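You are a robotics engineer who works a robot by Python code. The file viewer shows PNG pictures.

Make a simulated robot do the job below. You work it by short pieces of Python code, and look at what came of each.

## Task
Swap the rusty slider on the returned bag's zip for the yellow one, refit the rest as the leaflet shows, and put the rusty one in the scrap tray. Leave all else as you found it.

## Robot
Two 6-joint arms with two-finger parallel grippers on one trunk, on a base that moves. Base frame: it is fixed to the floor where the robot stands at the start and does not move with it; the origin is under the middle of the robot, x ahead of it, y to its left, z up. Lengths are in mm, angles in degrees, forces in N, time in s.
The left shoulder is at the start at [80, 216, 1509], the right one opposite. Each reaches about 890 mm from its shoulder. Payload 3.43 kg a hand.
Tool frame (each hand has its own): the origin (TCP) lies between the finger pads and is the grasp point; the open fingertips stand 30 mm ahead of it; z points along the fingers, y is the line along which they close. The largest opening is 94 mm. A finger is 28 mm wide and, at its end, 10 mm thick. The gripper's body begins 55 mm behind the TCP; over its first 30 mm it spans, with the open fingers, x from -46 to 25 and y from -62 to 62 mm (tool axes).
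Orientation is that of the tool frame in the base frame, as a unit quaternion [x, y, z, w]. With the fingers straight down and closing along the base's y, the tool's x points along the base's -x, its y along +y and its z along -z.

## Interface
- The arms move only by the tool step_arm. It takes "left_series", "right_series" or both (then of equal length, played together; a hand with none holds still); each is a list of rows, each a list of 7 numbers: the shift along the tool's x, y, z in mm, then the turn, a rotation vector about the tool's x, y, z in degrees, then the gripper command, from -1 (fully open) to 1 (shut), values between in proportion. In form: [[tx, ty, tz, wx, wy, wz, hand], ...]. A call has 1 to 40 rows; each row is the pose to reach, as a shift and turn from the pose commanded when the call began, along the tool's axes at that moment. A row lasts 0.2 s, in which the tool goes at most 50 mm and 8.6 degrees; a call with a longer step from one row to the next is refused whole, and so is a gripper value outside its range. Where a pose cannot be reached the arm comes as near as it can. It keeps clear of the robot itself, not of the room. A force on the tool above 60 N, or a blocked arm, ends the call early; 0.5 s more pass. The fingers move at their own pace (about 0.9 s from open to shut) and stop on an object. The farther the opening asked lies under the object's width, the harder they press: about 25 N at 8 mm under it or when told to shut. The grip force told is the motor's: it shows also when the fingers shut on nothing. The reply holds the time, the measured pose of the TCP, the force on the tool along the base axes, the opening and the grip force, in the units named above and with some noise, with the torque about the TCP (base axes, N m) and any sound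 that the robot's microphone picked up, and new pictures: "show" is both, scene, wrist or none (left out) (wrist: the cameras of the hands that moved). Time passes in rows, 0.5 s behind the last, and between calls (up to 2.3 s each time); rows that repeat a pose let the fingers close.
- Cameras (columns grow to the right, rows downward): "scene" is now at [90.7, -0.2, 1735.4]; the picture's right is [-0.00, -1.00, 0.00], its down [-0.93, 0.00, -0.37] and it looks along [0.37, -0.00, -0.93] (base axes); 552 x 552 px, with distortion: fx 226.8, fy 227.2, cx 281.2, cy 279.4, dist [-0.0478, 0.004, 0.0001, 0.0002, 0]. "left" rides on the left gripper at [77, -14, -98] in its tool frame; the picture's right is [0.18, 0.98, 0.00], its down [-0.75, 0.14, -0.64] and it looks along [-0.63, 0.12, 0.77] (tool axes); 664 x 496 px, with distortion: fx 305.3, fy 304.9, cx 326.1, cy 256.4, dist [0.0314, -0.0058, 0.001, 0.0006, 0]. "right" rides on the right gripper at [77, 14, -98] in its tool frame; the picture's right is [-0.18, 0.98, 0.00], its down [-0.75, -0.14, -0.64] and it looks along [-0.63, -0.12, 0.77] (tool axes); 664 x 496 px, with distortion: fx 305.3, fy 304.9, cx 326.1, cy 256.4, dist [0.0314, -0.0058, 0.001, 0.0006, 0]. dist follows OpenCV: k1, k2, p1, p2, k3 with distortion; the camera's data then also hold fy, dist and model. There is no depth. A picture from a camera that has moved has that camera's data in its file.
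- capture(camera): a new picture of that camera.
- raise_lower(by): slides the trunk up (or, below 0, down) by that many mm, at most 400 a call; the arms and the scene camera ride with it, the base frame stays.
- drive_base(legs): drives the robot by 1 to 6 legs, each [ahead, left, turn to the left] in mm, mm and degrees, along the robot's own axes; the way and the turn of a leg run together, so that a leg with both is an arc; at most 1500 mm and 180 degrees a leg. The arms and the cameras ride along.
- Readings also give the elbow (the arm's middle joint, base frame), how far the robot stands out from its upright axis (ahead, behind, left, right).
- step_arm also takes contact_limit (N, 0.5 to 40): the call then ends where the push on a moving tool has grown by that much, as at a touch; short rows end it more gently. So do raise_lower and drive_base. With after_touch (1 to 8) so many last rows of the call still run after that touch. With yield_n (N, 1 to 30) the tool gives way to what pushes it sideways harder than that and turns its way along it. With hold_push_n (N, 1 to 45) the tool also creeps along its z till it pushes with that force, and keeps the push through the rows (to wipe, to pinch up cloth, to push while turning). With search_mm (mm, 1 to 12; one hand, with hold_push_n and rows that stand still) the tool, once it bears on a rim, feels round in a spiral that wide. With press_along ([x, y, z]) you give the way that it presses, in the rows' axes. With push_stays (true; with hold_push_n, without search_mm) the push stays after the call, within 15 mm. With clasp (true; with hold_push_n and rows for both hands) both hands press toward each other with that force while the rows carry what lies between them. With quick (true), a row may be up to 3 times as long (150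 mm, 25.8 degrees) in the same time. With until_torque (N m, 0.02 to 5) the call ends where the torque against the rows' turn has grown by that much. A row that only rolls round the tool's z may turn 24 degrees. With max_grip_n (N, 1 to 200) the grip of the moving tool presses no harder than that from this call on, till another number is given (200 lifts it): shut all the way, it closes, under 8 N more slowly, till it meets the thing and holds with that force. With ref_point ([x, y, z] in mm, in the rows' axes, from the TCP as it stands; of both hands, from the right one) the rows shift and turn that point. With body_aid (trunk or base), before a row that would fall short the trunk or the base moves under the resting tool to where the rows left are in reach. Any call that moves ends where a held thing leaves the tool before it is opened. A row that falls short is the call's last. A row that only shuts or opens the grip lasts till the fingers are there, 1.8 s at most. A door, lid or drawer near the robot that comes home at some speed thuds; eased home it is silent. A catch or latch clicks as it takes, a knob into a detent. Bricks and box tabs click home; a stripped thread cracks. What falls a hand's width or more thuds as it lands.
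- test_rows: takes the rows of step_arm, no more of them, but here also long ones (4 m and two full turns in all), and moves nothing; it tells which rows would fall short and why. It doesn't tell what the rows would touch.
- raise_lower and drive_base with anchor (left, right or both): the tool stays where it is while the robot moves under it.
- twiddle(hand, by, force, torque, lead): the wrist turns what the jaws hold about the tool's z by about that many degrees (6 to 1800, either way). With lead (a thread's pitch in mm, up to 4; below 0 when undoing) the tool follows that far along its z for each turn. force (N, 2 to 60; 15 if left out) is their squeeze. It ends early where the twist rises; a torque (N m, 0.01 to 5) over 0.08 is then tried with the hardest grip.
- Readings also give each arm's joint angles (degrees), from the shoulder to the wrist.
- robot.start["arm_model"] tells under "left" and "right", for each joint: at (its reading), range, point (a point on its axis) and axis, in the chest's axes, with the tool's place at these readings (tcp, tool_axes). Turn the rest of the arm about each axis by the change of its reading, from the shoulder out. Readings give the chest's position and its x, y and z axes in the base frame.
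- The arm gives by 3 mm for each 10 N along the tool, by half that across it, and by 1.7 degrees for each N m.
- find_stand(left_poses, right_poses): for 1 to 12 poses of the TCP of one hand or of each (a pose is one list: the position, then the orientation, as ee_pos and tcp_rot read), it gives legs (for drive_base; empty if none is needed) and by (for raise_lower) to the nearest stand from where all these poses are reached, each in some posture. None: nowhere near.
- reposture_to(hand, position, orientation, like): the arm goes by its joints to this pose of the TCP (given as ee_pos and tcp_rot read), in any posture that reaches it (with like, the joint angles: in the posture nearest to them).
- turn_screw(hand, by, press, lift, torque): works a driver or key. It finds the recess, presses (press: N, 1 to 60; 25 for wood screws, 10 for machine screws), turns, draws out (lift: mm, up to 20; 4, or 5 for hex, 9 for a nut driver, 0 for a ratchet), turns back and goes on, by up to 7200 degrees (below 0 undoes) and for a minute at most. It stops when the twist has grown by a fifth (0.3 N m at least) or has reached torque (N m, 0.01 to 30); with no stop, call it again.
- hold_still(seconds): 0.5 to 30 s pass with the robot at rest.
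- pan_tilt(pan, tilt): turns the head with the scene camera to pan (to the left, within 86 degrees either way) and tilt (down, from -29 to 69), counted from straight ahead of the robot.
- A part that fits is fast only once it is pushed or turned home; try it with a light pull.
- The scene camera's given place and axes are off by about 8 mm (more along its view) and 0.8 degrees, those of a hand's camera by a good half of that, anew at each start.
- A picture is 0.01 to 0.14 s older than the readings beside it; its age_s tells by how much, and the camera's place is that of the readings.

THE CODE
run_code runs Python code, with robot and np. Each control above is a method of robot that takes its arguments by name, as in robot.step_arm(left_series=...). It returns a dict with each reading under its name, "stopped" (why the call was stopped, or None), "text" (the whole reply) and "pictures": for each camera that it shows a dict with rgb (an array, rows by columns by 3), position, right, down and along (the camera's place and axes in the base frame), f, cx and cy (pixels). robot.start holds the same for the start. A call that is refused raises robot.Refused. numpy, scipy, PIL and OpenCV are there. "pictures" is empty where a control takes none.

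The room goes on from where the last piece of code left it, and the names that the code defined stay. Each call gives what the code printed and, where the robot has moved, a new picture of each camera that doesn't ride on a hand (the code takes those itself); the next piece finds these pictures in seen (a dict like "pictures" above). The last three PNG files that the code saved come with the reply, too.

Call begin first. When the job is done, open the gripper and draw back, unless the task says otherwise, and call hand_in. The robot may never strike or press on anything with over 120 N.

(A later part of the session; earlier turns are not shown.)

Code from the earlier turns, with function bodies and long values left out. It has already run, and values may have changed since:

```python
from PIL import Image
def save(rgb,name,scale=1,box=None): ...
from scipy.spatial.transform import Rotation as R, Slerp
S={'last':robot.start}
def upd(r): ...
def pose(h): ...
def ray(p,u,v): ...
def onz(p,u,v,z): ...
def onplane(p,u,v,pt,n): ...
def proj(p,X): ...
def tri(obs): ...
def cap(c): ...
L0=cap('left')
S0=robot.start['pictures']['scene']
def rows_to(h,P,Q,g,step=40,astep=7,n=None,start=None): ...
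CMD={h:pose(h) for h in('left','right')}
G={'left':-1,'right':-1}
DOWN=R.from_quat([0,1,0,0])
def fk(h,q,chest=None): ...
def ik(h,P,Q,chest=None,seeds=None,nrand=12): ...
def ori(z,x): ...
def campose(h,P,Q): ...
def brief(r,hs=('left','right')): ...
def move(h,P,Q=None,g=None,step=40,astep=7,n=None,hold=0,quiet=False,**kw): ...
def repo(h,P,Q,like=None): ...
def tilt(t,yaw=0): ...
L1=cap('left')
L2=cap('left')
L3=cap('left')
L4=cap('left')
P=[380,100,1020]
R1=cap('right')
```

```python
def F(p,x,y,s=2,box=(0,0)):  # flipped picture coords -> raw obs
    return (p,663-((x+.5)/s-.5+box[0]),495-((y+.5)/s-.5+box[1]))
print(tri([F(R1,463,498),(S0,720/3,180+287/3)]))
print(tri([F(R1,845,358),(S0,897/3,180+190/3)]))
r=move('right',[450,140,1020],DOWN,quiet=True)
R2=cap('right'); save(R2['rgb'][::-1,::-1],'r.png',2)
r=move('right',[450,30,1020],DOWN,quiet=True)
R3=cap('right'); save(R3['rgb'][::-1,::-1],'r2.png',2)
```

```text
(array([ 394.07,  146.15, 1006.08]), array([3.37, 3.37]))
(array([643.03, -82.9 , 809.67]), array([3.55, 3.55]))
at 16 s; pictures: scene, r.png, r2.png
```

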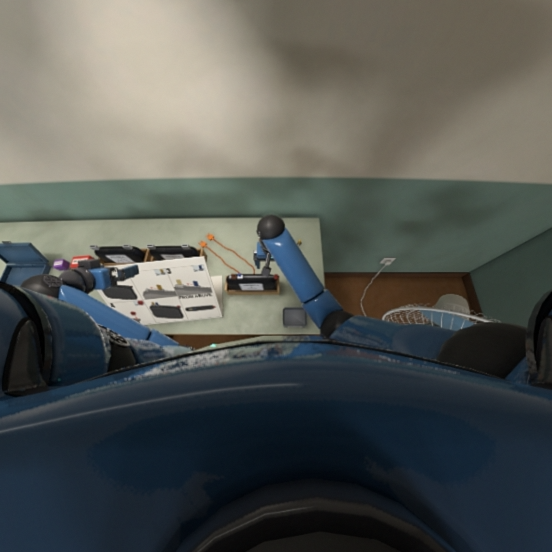

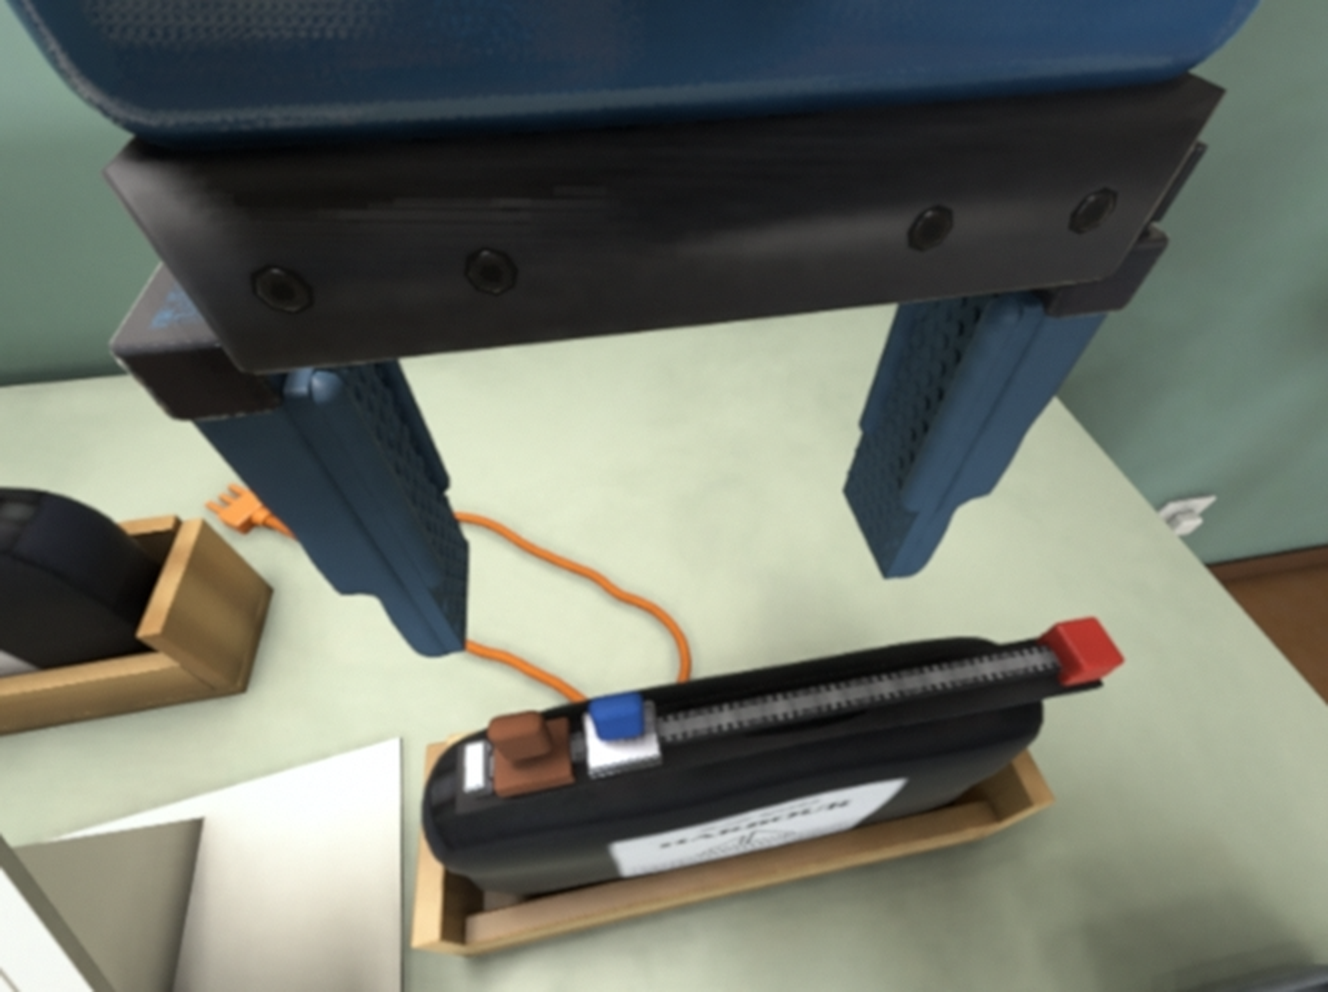

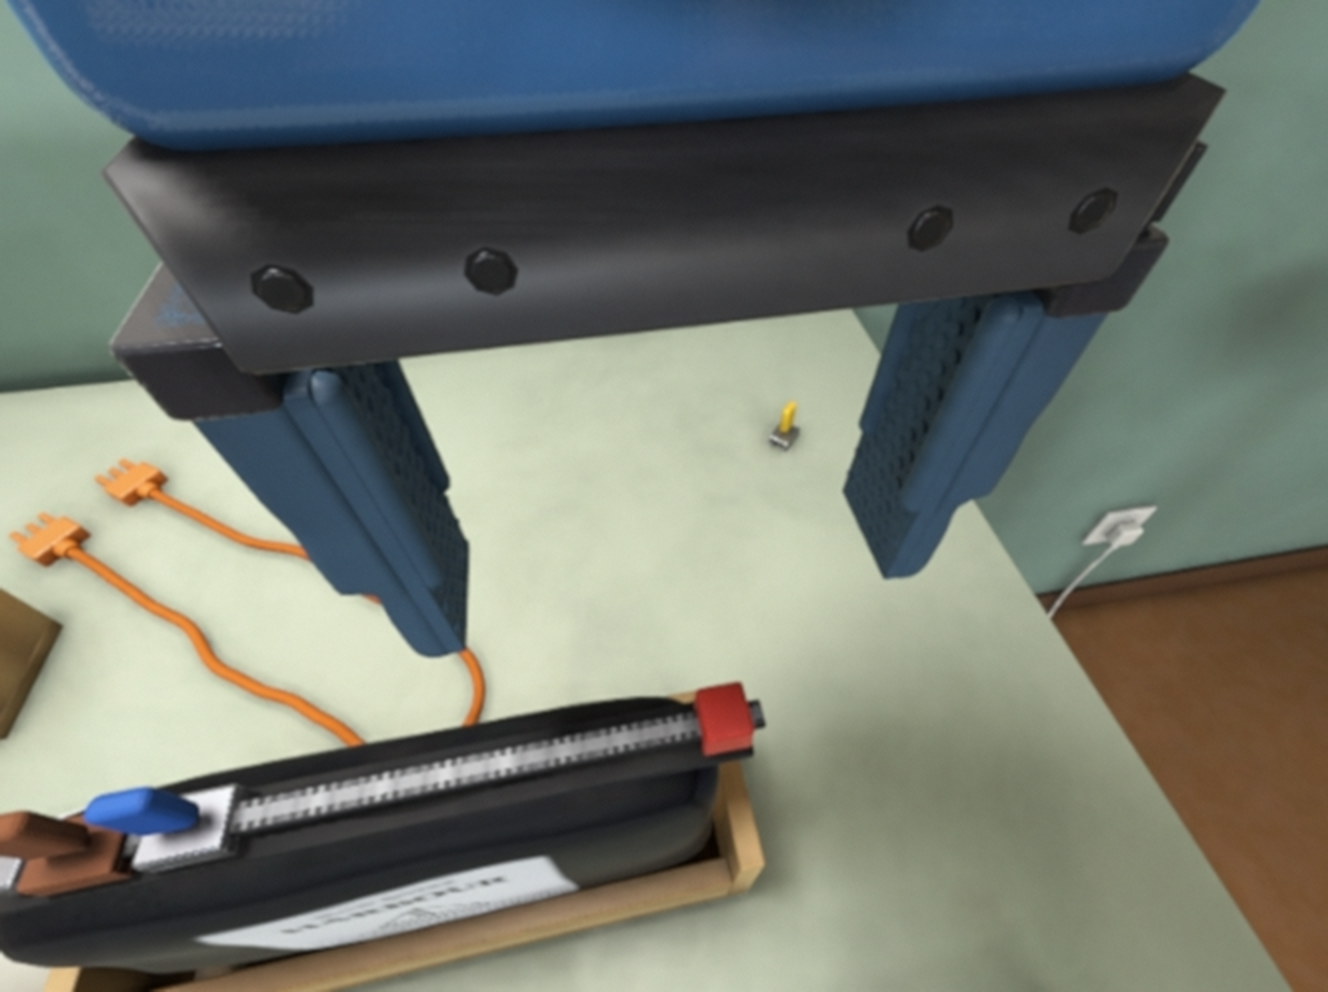

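```python
print('blue top',tri([F(R1,462,500),F(R2,614,703),F(R3,120,805)]))
print('rust top',tri([F(R2,515,725),F(R3,5,830)]))
print('red top',tri([F(R2,1092,645),F(R3,728,706)]))
print('blue FR corner',tri([F(R1,513,556),F(R2,661,756),F(R3,226,848)]))
print('yellow',tri([F(R1,843,362),F(R3,783,440)]))
print('cradle FR top',tri([F(R1,877,640),F(R2,1054,797),F(R3,765,864)]))
print('cradle FL top',tri([F(R1,325,742),F(R2,412,946)]))
print('sheet corner',tri([F(R2,400,738),(S0,665/3,180+288/3)]))
save(R2['rgb'][::-1,::-1],'r.png',7,(210,320,360,420))
save(R3['rgb'][::-1,::-1],'r2.png',8,(300,310,420,400))
```

```text
blue top (array([424.06, 160.55, 968.73]), array([0.44, 0.47, 0.23]))
rust top (array([424.43, 184.89, 965.4 ]), array([0.26, 0.26]))
red top (array([425.35,  20.89, 945.74]), array([1.64, 1.64]))
blue FR corner (array([417.38, 150.46, 944.13]), array([0.8 , 1.01, 0.46]))
yellow (array([653.1 , -84.61, 799.87]), array([0.36, 0.36]))
cradle FR top (array([397.81,  10.41, 868.42]), array([1.09, 0.39, 0.71]))
cradle FL top (array([395.88, 233.81, 874.47]), array([0.46, 0.46]))
sheet corner (array([480.73, 265.95, 807.75]), array([4.91, 4.91]))
at 16 s; pictures: r.png, r2.png
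```

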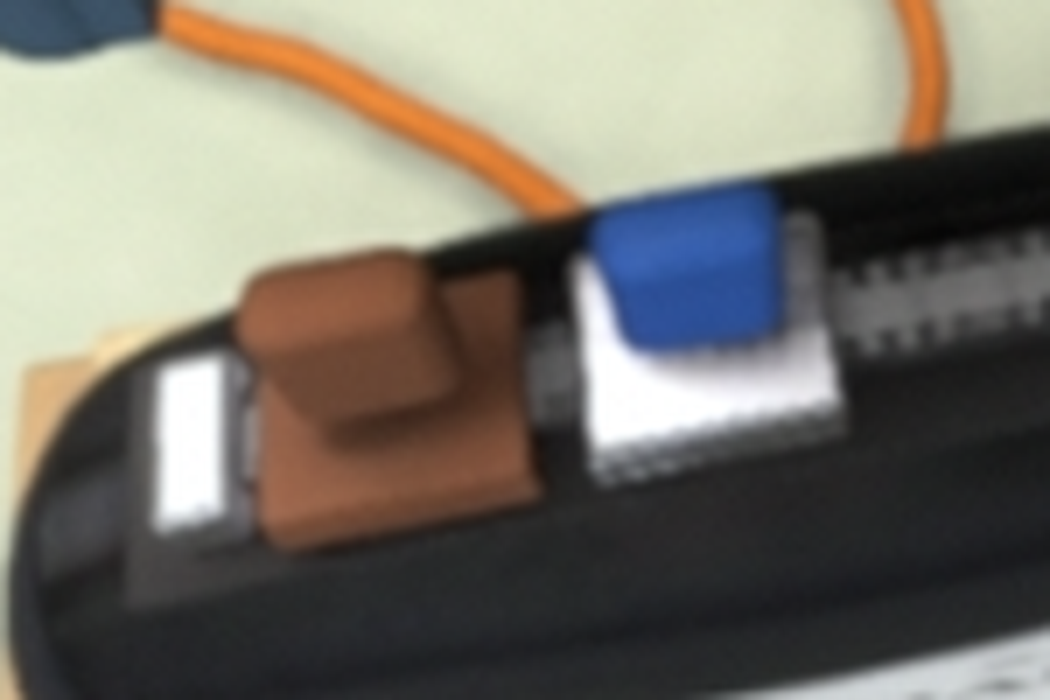

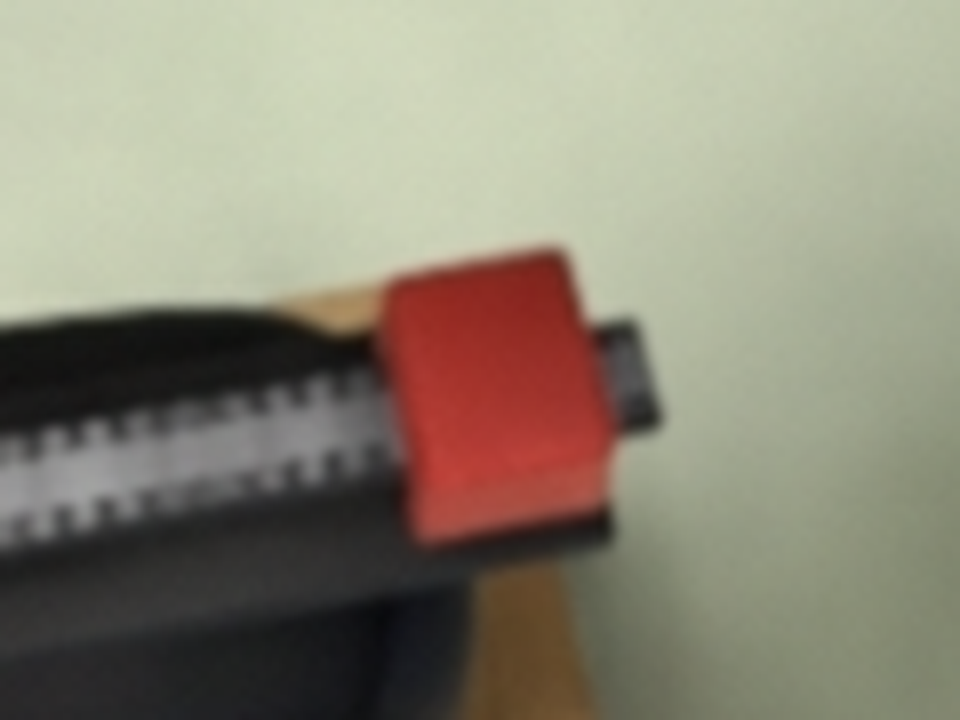

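```python
r=move('right',[450,-260,1040],DOWN,quiet=True)
for P,t,yaw in [([370,30,975],35,0),([375,50,975],35,-25),([385,60,970],45,-35)]:
    Q=tilt(t,yaw);s=ik('left',np.array(P),Q,nrand=2);print(P,t,campose('left',P,Q),s)
    if s: print(fk('left',s[0])[2][[3,5]])
    print(robot.test_rows(left_series=rows_to('left',P,Q,-1))['text'])
```

```text
[370, 30, 975] 35 (array([ 250.71,   16.  , 1011.11]), array([ 0.96,  0.12, -0.27])) [array([-46.99, -16.28,   0.  , 111.87, -26.16, -71.97,  49.94]), array([ -46.98,  -16.28,    0.  ,  111.88,  153.84,   71.96, -130.07])]
[[  34.34  263.79 1148.83]
 [ 252.44   29.99 1142.95]]
left hand would fall short: row 3, 4, 5, 6, 7, 8, 9, 10, 11, 12, 13 (row 3: the arm would meet the robot's body; short by 17.0 mm and 0.0 degrees; another posture of the arm reaches the last pose; with body_aid the robot looks for a place from which the rows are in reach)
[375, 50, 975] 35 (array([ 260.97,   87.72, 1011.11]), array([ 0.92, -0.3 , -0.27])) [array([-31.49, -21.41,   0.  , 115.69,  -4.3 , -59.53,   7.51])]
[[  -4.02  266.55 1156.16]
 [ 268.46   99.67 1142.95]]
left hand would fall short: row 3, 4, 5, 6, 7, 8, 9, 10, 11, 12 (row 3: the arm would meet the robot's body; short by 10.0 mm and 1.0 degrees; another posture of the arm reaches the last pose; with body_aid the robot looks for a place from which the rows are in reach)
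[385, 60, 970] 45 (array([275.61, 119.51, 984.85]), array([ 0.88, -0.47, -0.1 ])) [array([-21.16, -24.39,   0.  , 112.63,  13.87, -44.94, -19.79])]
[[ -28.75  257.3  1161.73]
 [ 266.28  143.13 1114.99]]
left hand would fall short: row 3, 4, 5, 6, 7, 8, 9, 10, 11, 12 (row 3: the arm would meet the robot's body; short by 8.0 mm and 1.0 degrees; another posture of the arm reaches the last pose; with body_aid the robot looks for a place from which the rows are in reach)
at 18 s; pictures: scene
```

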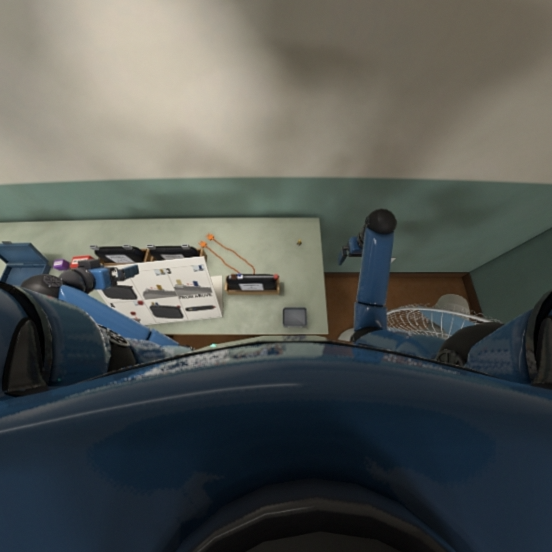

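```python
def wrows(h,wps,g=None):
    p0,q0=CMD[h]; g=G[h] if g is None else g
    return [list(q0.inv().apply(np.array(P,float)-p0))+list((q0.inv()*Q).as_rotvec(degrees=True))+[g] for P,Q in wps]
def test(h,wps): print(robot.test_rows(**{h+'_series':wrows(h,wps)})['text'])
W=[([480,420,1190],tilt(40)),([520,130,1160],tilt(35,-15)),([470,90,1050],tilt(35,-25)),([380,60,1030],tilt(35,-30)),([380,55,970],tilt(40,-30))]
test('left',W)
for P,Q in W:
    s=ik('left',np.array(P),Q,nrand=0); print(s, fk('left',s[0])[2][[3,5]].tolist() if s else None, campose('left',P,Q))
```

```text
every row is in reach
[array([ 37.27,   7.5 ,   0.  , 126.6 ,  23.25, -99.55, -26.16])] [[146.24945128371627, 266.2525813255351, 1152.5924623184728], [348.25974122790456, 420.00273610950705, 1347.0652925516017]] (array([ 358.02,  406.  , 1215.58]), array([ 0.98,  0.12, -0.18]))
[array([ -9.55,   4.71,   0.  , 125.98,   3.15, -95.81,  -4.15])] [[145.14187770033536, 204.3819016612822, 1148.9269241472248], [406.4549500234597, 160.42160123567336, 1327.949545591188]] (array([ 401.16,  147.35, 1196.11]), array([ 0.96, -0.13, -0.27]))
[array([-14.93,  -8.49,   0.  , 118.66,   5.95, -75.67,  -9.75])] [[63.0401046950048, 219.80437163052414, 1143.171232501178], [363.46332259502014, 139.67748133392777, 1217.949654103555]] (array([ 355.97,  127.72, 1086.11]), array([ 0.92, -0.3 , -0.27]))
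[array([-25.93, -21.1 ,   0.  , 125.35,   2.5 , -69.34,  -4.21])] [[-6.861079982674319, 257.3988555826382, 1155.6361446095207], [278.1976025387123, 118.77264286497049, 1197.9495472082417]] (array([ 269.7 ,  107.52, 1066.11]), array([ 0.89, -0.37, -0.27]))
[array([-26.89, -23.24,   0.  , 114.07,   2.59, -50.91,  -4.01])] [[-17.833775395556238, 264.7634163743955, 1159.4784945221345], [265.90827726839683, 120.867831615438, 1127.0653037654401]] (array([267.36, 103.86, 995.58]), array([ 0.91, -0.38, -0.18]))
at 18 s; pictures: scene
```

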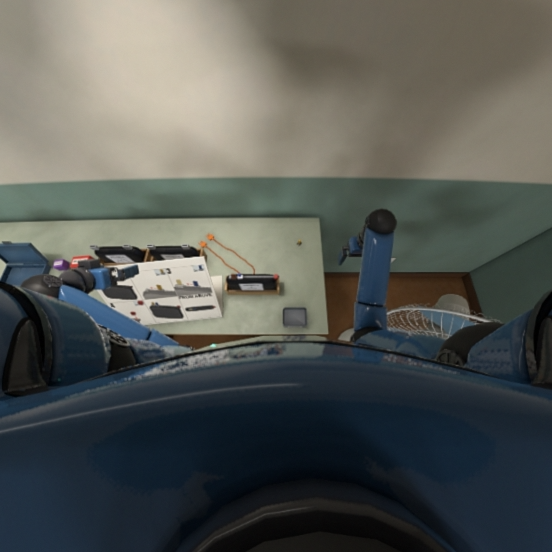

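```python
for P,Q in W[:4]: r=move('left',P,Q,quiet=True); print(r['stopped'],r['left_ee_pos'])
L5=cap('left'); save(L5['rgb'][::-1,::-1],'l.png',2)
test('left',[([355,60,980],tilt(40,-30))])
r=move('left',[355,60,980],tilt(40,-30),contact_limit=5)
L6=cap('left'); save(L6['rgb'][::-1,::-1],'l2.png',2)
```

```text
None [481.2, 423.5, 1192.1]
None [519.8, 131.1, 1159.6]
None [470.0, 90.2, 1050.4]
None [380.9, 60.3, 1032.2]
every row is in reach
t=26.6 stopped=None
 left: p=[355.3, 61.0, 981.9] q=[0.243, 0.908, -0.085, 0.33] F=[-0.5, -0.8, -0.4] T=[-0.01, -0.01, -0.02] open=93.9 gf=0.1 j=[-29.2, -27.3, 0.0, 118.6, 0.1, -51.6, -0.8] 
  left joints allow a turn about the tool's z of: [170.0, -170.0]
at 27 s; pictures: scene, l.png, l2.png
```

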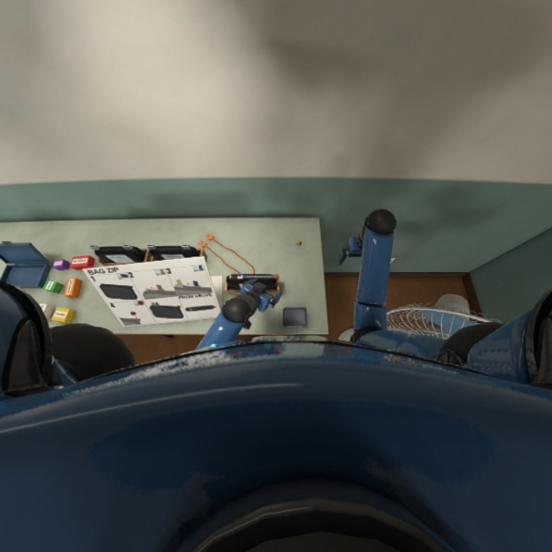

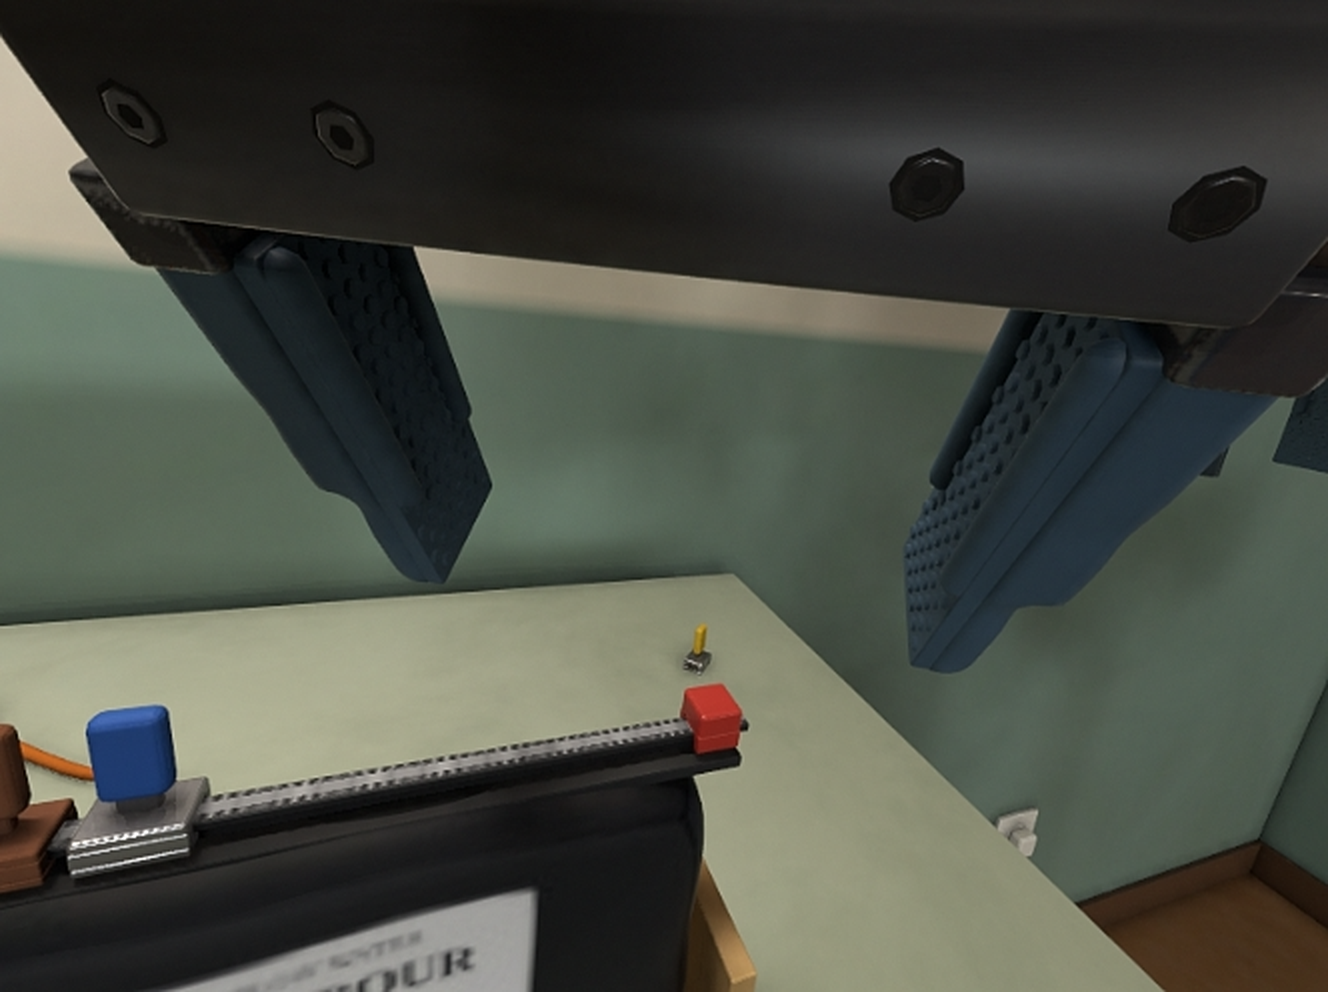

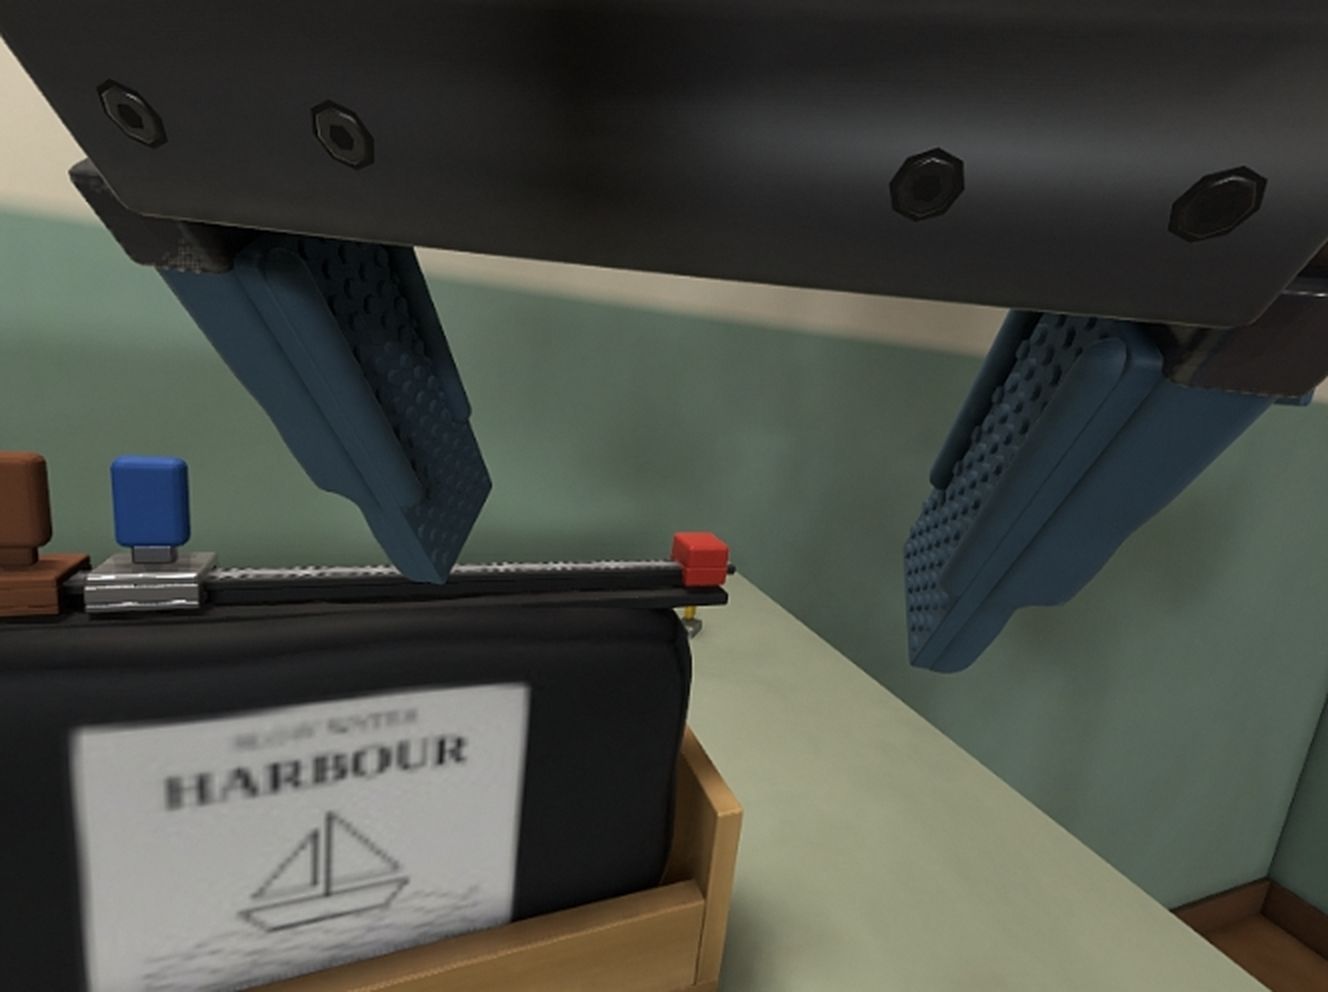

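```python
def zoom(p,X,half=40,s=8,name='z.png',flip=True,pts=None):
    u,v=proj(p,X)[0]; img=p['rgb']
    if flip: img=img[::-1,::-1]; u=663-u; v=495-v
    hx,hy=(half,half) if np.isscalar(half) else half
    b=(int(u-hx),int(v-hy),int(u-hx)+2*hx,int(v-hy)+2*hy)
    im=Image.fromarray(np.ascontiguousarray(img)).crop(b).resize((2*hx*s,2*hy*s),Image.BICUBIC)
    if name: im.save(name); print(name,'box',b[:2],'scale',s)
    return im,b
def YAW(a): return R.from_euler('z',a,degrees=True)*DOWN
QG=YAW(90)
a,b=zoom(L6,[425,21,940],30,10,None); a2,b2=zoom(L5,[425,21,940],30,10,None); print(b,b2)
im=Image.new('RGB',(1200,600)); im.paste(a,(0,0)); im.paste(a2,(600,0)); im.save('l.png')
test('right',[([424,-120,1020],QG),([424,-50,985],QG)])
r=move('right',[424,-120,1020],QG,quiet=True)
r=move('right',[424,-40,985],QG)
R4=cap('right'); save(R4['rgb'][::-1,::-1],'r.png',2)
```

```text
(318, 252, 378, 312) (322, 326, 382, 386)
every row is in reach
t=30.9 stopped=None
 right: p=[422.1, -39.9, 986.1] q=[0.709, -0.706, -0.001, 0.0] F=[0.3, -0.8, -0.2] T=[0.03, 0.01, 0.0] open=94.0 gf=0.1 j=[-27.3, 4.9, 0.0, 99.0, 0.0, -103.9, -62.9] 
  right joints allow a turn about the tool's z of: [230.0, -110.0]
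at 31 s; pictures: scene, l.png, r.png
```

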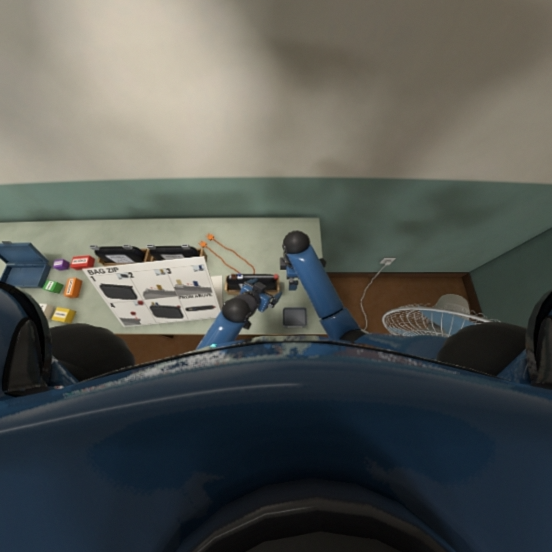

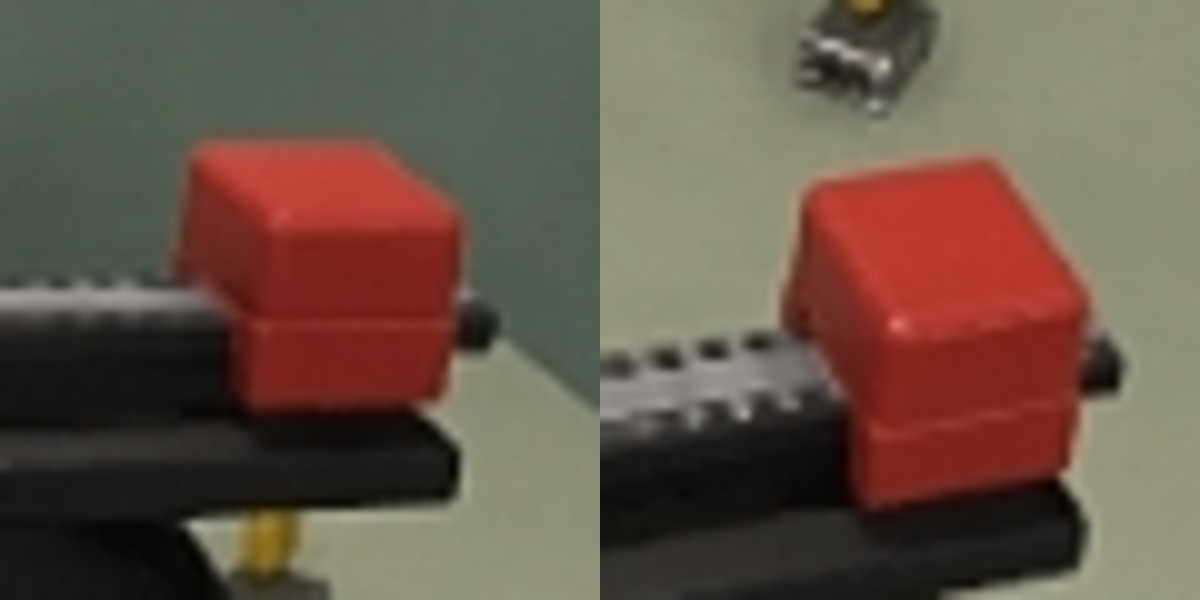

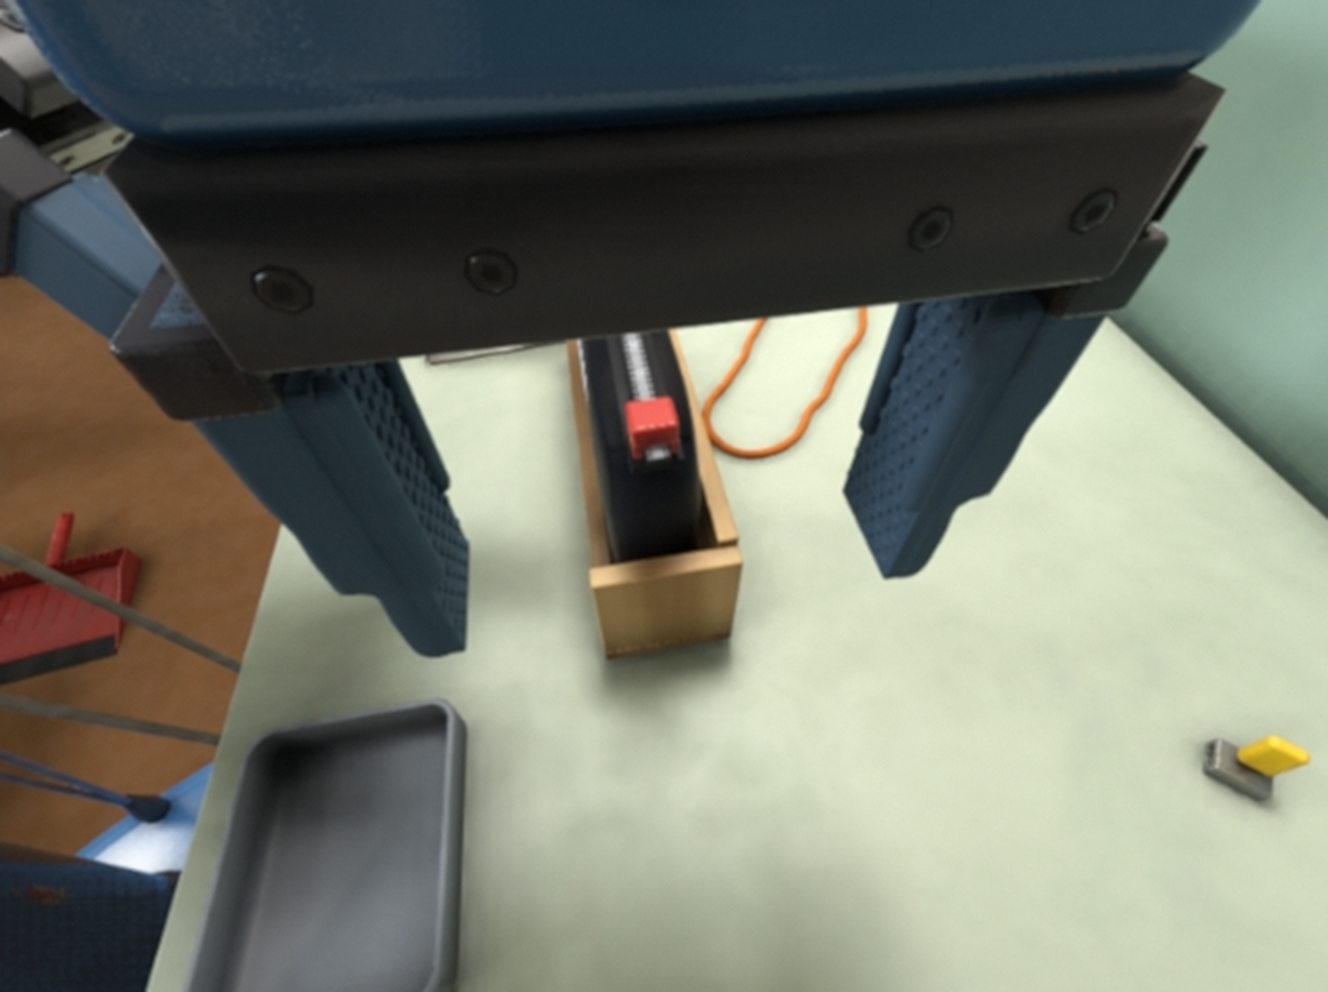

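```python
for i in range(4):
    r=upd(robot.hold_still(seconds=0.5)); print(r['right_ee_pos'],r['right_tcp_rot'],r['right_force'],r['left_ee_pos'],r['chest position'])
R4=cap('right'); print(R4['position'],R4['right'].tolist(),R4['down'].tolist(),R4['along'].tolist())
def toolcam(p,h):
    P,Q=pose(h); q=dict(p); q['position']=Q.inv().apply(p['position']-P)
    for k in('right','down','along'): q[k]=Q.inv().apply(p[k])
    return q
TR=toolcam(R4,'right'); print([TR[k].round(4).tolist() for k in('position','right','down','along')])
for n,(x,y,yy) in dict(Ln=(465,648,47),Lf=(468,542,47),Rn=(887,575,-47),Rf=(844,490,-47)).items():
    print(n,onplane(*F(TR,x,y),[0,yy,0],[0,1,0]),onplane(*F(TR,x,y),[0,0,30],[0,0,1]))
L7=cap('left');TL=toolcam(L7,'left'); print([TL[k].round(4).tolist() for k in('position','right','down','along')])
for n,(x,y,yy) in dict(Ln=(444,583,47),Lf=(492,484,47),Rn=(910,664,-47),Rf=(904,548,-47)).items():
    print(n,onplane(*F(TL,x,y),[0,yy,0],[0,1,0]),onplane(*F(TL,x,y),[0,0,30],[0,0,1]))
save(L7['rgb'][::-1,::-1],'l.png',2)
zoom(R4,[425,21,940],30,12,'r.png')
```

```text
[422.9, -37.3, 985.7] [0.709, -0.706, -0.001, 0.0] [0.4, 0.6, -0.7] [355.5, 61.3, 981.5] [-0.2, 0.1, 1506.9]
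[422.9, -37.4, 985.7] [0.709, -0.706, -0.001, 0.0] [0.9, 0.4, -0.2] [355.4, 61.2, 981.5] [-0.3, -0.0, 1506.9]
[422.8, -37.5, 985.7] [0.709, -0.706, -0.001, 0.0] [-0.5, -0.1, 0.0] [355.4, 61.2, 981.6] [-0.3, -0.1, 1506.9]
[422.8, -37.5, 985.7] [0.709, -0.706, -0.001, 0.0] [-0.7, -0.6, 0.8] [355.4, 61.2, 981.6] [-0.3, -0.1, 1506.9]
[ 406.3 -115.2 1083.2] [-0.9836, 0.1807, 0.0013] [0.1391, 0.7532, 0.643] [0.1152, 0.6326, -0.7659]
[[77.4912, 16.9669, -97.586], [-0.1849, 0.9828, 0.0003], [-0.7535, -0.1414, -0.6421], [-0.631, -0.119, 0.7666]]
Ln [20.46 47.   13.65] [12.07 51.41 30.  ]
Lf [-3.9 47.  13. ] [-16.41  51.62  30.  ]
Rn [ 12.16 -47.    29.38] [ 11.85 -47.31  30.  ]
Rf [-15.4  -47.    30.68] [-14.91 -46.66  30.  ]
[[76.3641, -13.2332, -97.4988], [0.1836, 0.983, -0.0009], [-0.7546, 0.1404, -0.641], [-0.6299, 0.1185, 0.7675]]
Ln [20.27 47.   16.63] [13.69 54.06 30.  ]
Lf [-7.08 47.   16.32] [-17.11  54.24  30.  ]
Rn [ 23.61 -47.    10.32] [ 13.98 -53.16  30.  ]
Rf [ -1.29 -47.     9.3 ] [-16.35 -53.55  30.  ]
r.png box (297, 188) scale 12
at 33 s; pictures: scene, l.png, r.png
```

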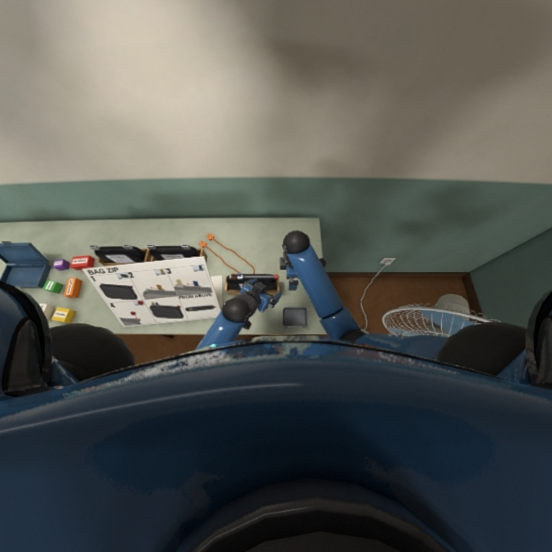

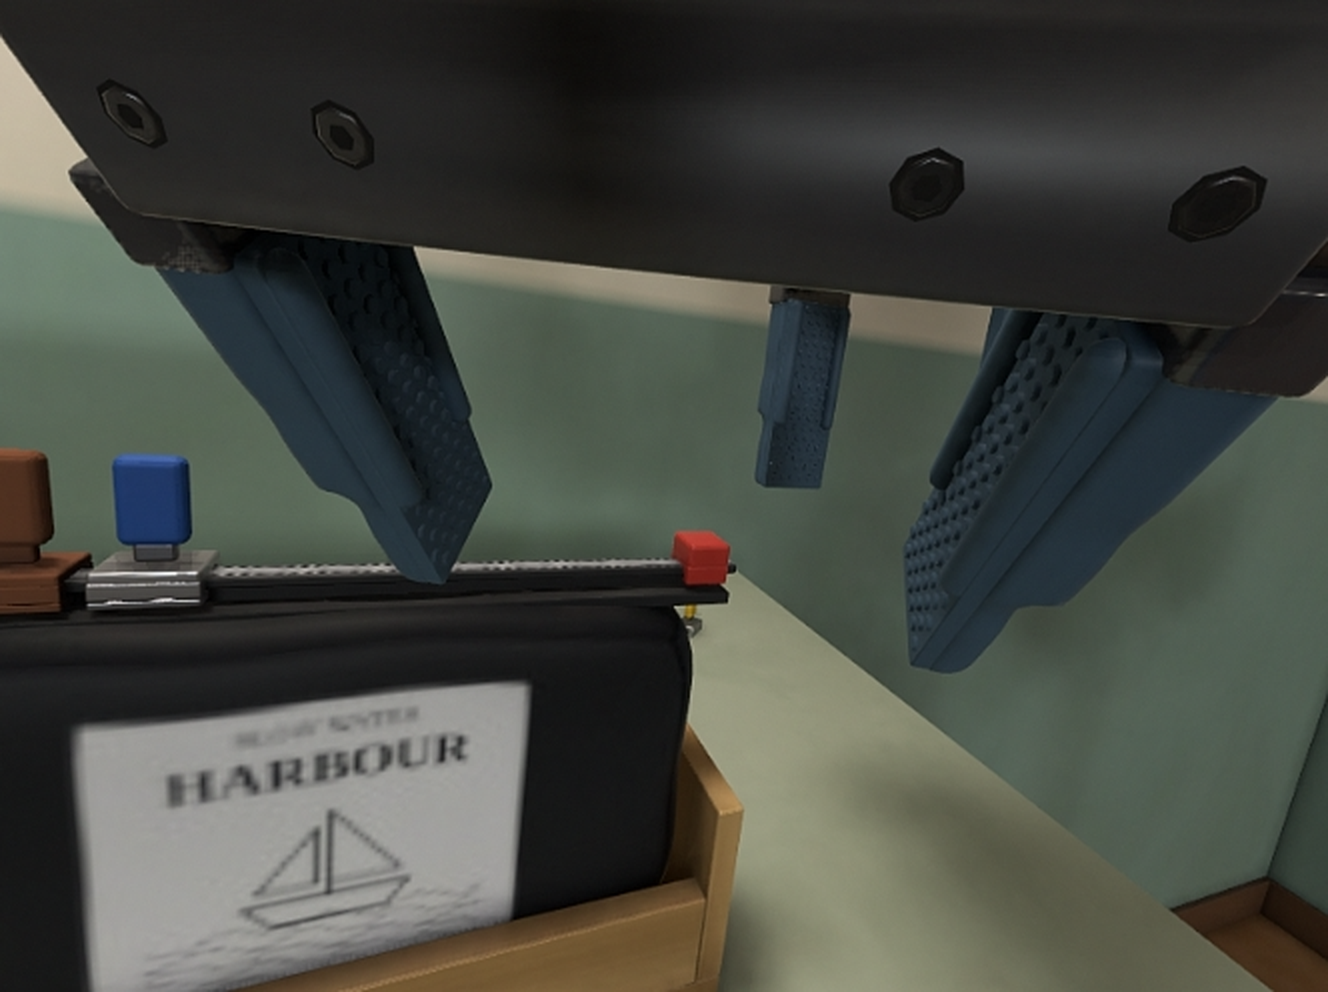

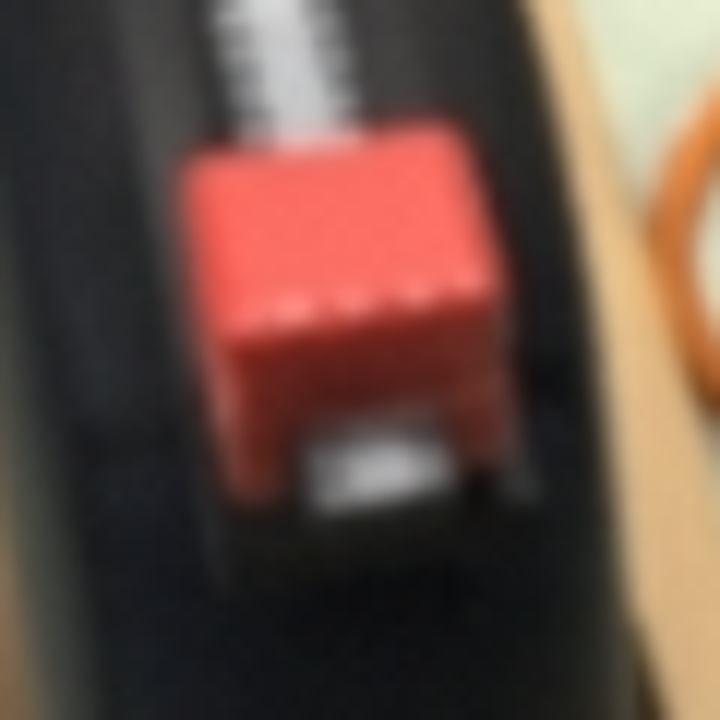

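```python
def settle(t=0.8): return upd(robot.hold_still(seconds=t))
def shot(h):
    p=dict(cap(h)); P,Q=pose(h); p['P']=P; p['Q']=Q; p['h']=h; p['open']=S['last'][h+'_opening']; return p
V=[]
def ztilt(yaw,t): return R.from_euler('z',yaw,degrees=True)*tilt(t)
for P,Q in [([424,-40,985],QG),([450,10,1000],QG),([470,-40,1000],ztilt(120,5)),([470,-10,1010],ztilt(60,-8)),([490,-10,1000],ztilt(10,0)),([510,20,1000],ztilt(160,-5))]:
    r=move('right',P,Q,quiet=True); p1=r['right_ee_pos']; r=settle(); p=shot('right'); V.append(p)
    print(r['stopped'],P,p1,r['right_ee_pos'],toolcam(p,'right')['position'],(Q.inv()*p['Q']).as_rotvec(degrees=True),r['chest position'])
im=Image.new('RGB',(664*3,496*2))
for i,p in enumerate(V): im.paste(Image.fromarray(np.ascontiguousarray(p['rgb'][::-1,::-1])),(664*(i%3),496*(i//3)))
im.save('r.png')
```

```text
None [424, -40, 985] [422.8, -37.5, 985.7] [422.8, -37.5, 985.7] [ 77.49  16.87 -97.59] [-0.08 -0.08 -0.24] [-0.3, -0.0, 1506.9]
None [450, 10, 1000] [449.9, 11.7, 1000.3] [449.8, 10.5, 1000.8] [ 75.5   16.26 -96.98] [-0.08 -0.08 -0.24] [0.7, -1.0, 1508.6]
None [470, -40, 1000] [470.7, -39.4, 1002.3] [470.5, -39.0, 1002.4] [ 76.    14.09 -96.79] [ 0.22  0.11 -0.11] [0.9, -0.9, 1508.6]
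None [470, -10, 1010] [469.9, -8.7, 1011.6] [469.8, -9.0, 1011.6] [ 76.28  16.96 -96.71] [-0.06 -0.09 -0.02] [0.9, -0.8, 1508.6]
None [490, -10, 1000] [489.1, -10.8, 1001.9] [489.2, -10.8, 1001.6] [ 77.2   16.73 -96.96] [-0.23 -0.02  0.02] [0.9, -0.8, 1508.6]
None [510, 20, 1000] [510.6, 18.1, 1001.1] [510.5, 18.0, 1001.0] [ 73.38  12.06 -98.17] [ 0.16 -0.14 -0.05] [0.9, -0.9, 1508.6]
at 49 s; pictures: scene, r.png
```

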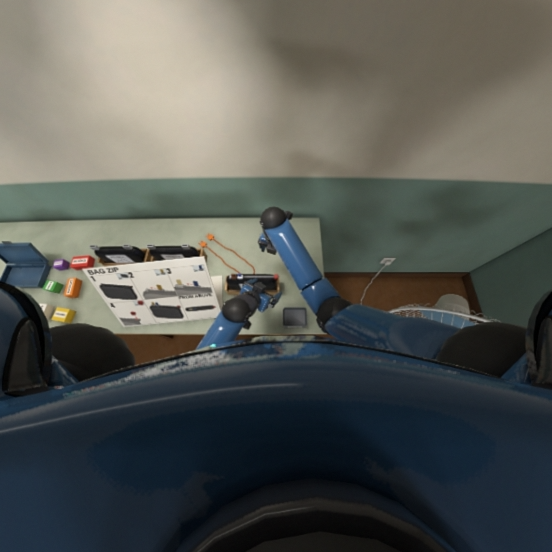

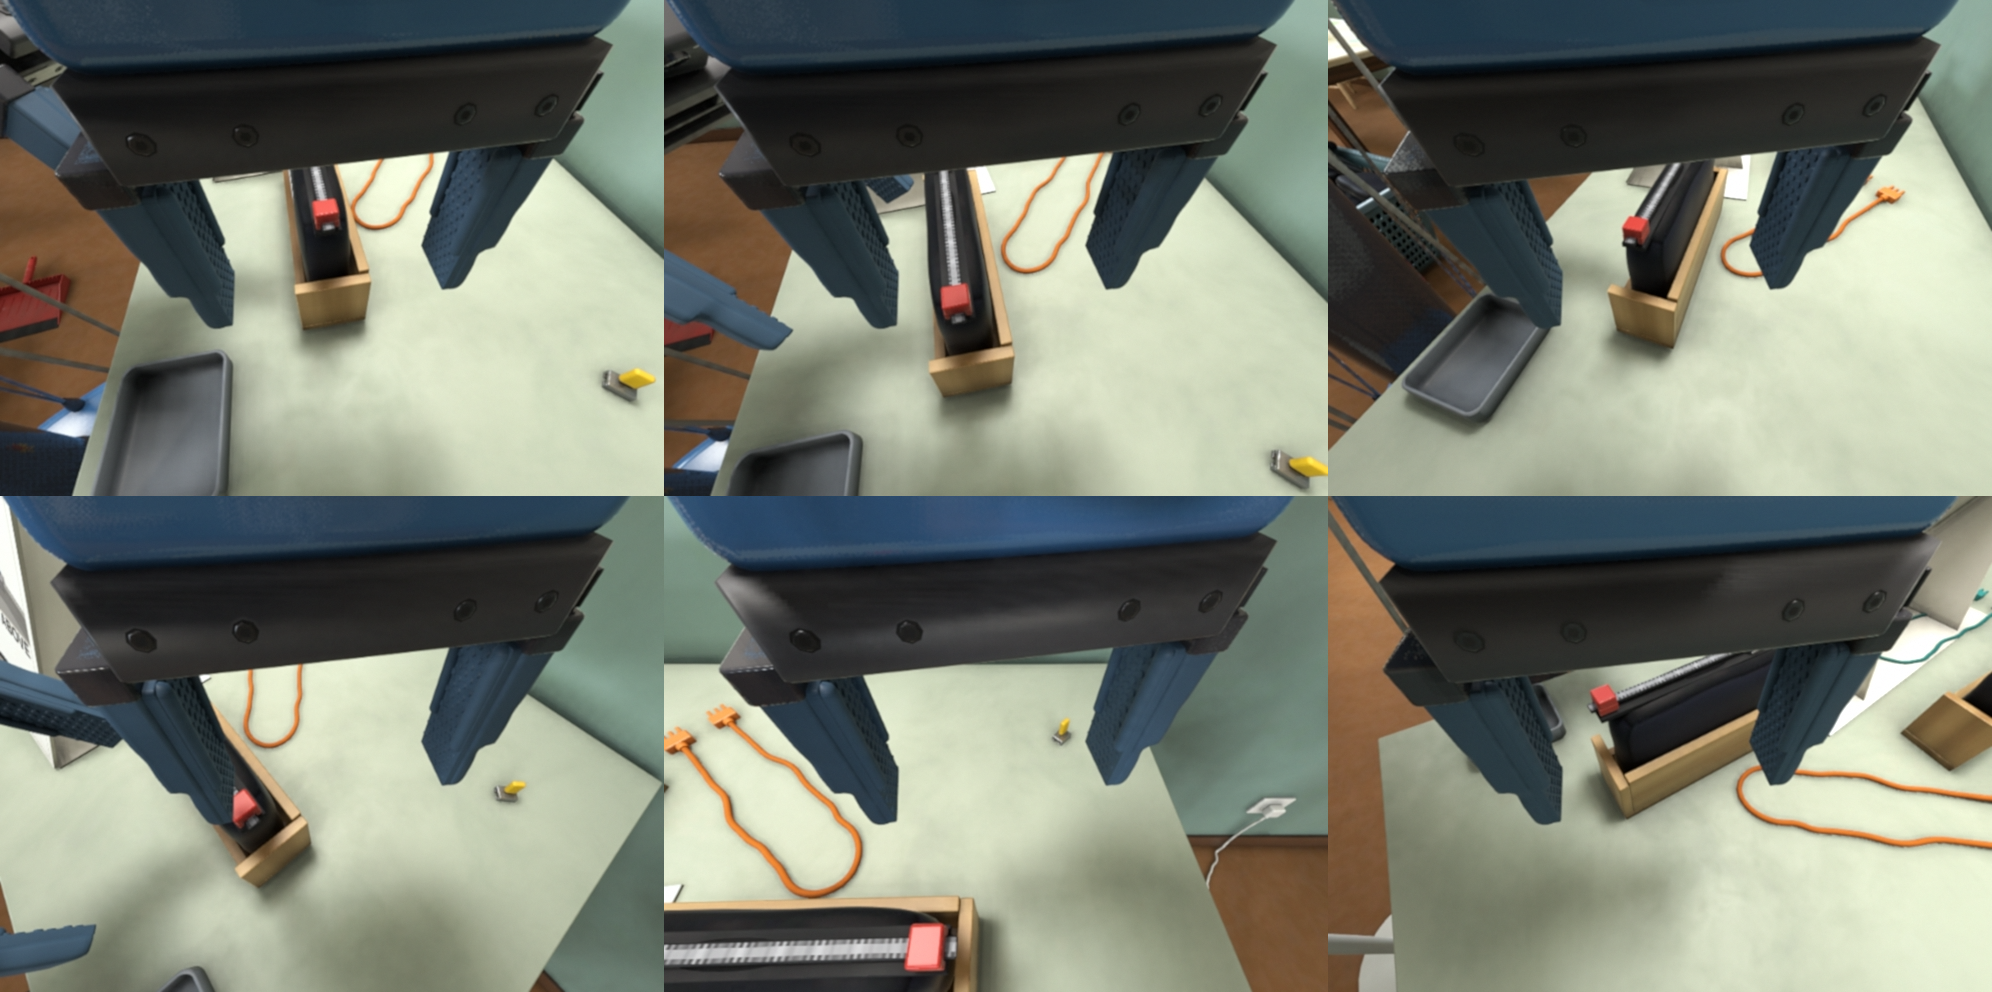

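```python
MOUNT={'right':(np.array([77,14,-98.]),None),'left':(np.array([77,-14,-98.]),None)}
def mountR(h):
    s=1 if h=='right' else -1
    a=np.array([-.6305,-.1187*s,.7671]); a/=np.linalg.norm(a); rt=np.array([-.1845*s,.9828,0]); rt-=a*(rt@a); rt/=np.linalg.norm(rt)
    return np.stack([rt,np.cross(a,rt),a],1)
def tcp_from_cam(p,h):
    C=np.stack([p['right'],p['down'],p['along']],1); Q=R.from_matrix(C@mountR(h).T)
    return p['position']-Q.apply(MOUNT[h][0]),Q
cm=[([424,-40,985],QG),([450,10,1000],QG),([470,-40,1000],ztilt(120,5)),([470,-10,1010],ztilt(60,-8)),([490,-10,1000],ztilt(10,0)),([510,20,1000],ztilt(160,-5))]
for p,(P,Q) in zip(V,cm):
    a,b=tcp_from_cam(p,'right'); print('cam-cmd',a-P,(b*Q.inv()).as_rotvec(degrees=True),' read-cmd',p['P']-P,(p['Q']*Q.inv()).as_rotvec(degrees=True))
for p,P in [(R1,[380,100,1020]),(R2,[450,140,1020]),(R3,[450,30,1020])]: print(tcp_from_cam(p,'right')[0]-P)
for p,P in [(L0,[548.7,340.3,1057.4]),(L1,[310,490,1100]),(L2,[260,460,1010]),(L5,[380,60,1030]),(L6,[355,60,980]),(L7,[355,60,980])]: print('L',tcp_from_cam(p,'left')[0]-P)
print(tcp_from_cam(cap('left'),'left')[0],pose('left')[0])
```

```text
cam-cmd [-4.03  2.05  0.34] [0.12 0.07 0.23]  read-cmd [-1.2  2.5  0.7] [0.08 0.08 0.24]
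cam-cmd [-2.34  2.09 -0.12] [0.15 0.07 0.17]  read-cmd [-0.2  0.5  0.8] [0.08 0.08 0.24]
cam-cmd [-0.29  1.7   1.15] [-0.07 -0.25  0.2 ]  read-cmd [0.5 1.  2.4] [ 0.02 -0.25  0.09]
cam-cmd [-2.32  2.89  0.27] [ 0.08 -0.09  0.03]  read-cmd [-0.2  1.   1.6] [0.11 0.01 0.01]
cam-cmd [-1.5   2.01  0.55] [0.17 0.03 0.17]  read-cmd [-0.8 -0.8  1.6] [ 0.23  0.02 -0.02]
cam-cmd [-2.22  0.86  0.78] [0.12 0.04 0.13]  read-cmd [ 0.5 -2.   1. ] [0.19 0.08 0.06]
[-2.22  4.28 -2.44]
[-3.84  2.42 -1.47]
[-3.57  2.88  1.96]
L [ 1.42 -0.49  0.25]
L [ 1.88 -1.1  -0.48]
L [ 1.12 -0.08 -2.08]
L [ 0.96 -1.29  1.71]
L [1.37 1.22 1.85]
L [1.45 1.45 1.54]
[356.45  61.45 981.54] [356.7  61.2 981.3]
at 49 s; pictures: none, as the robot has not moved
```

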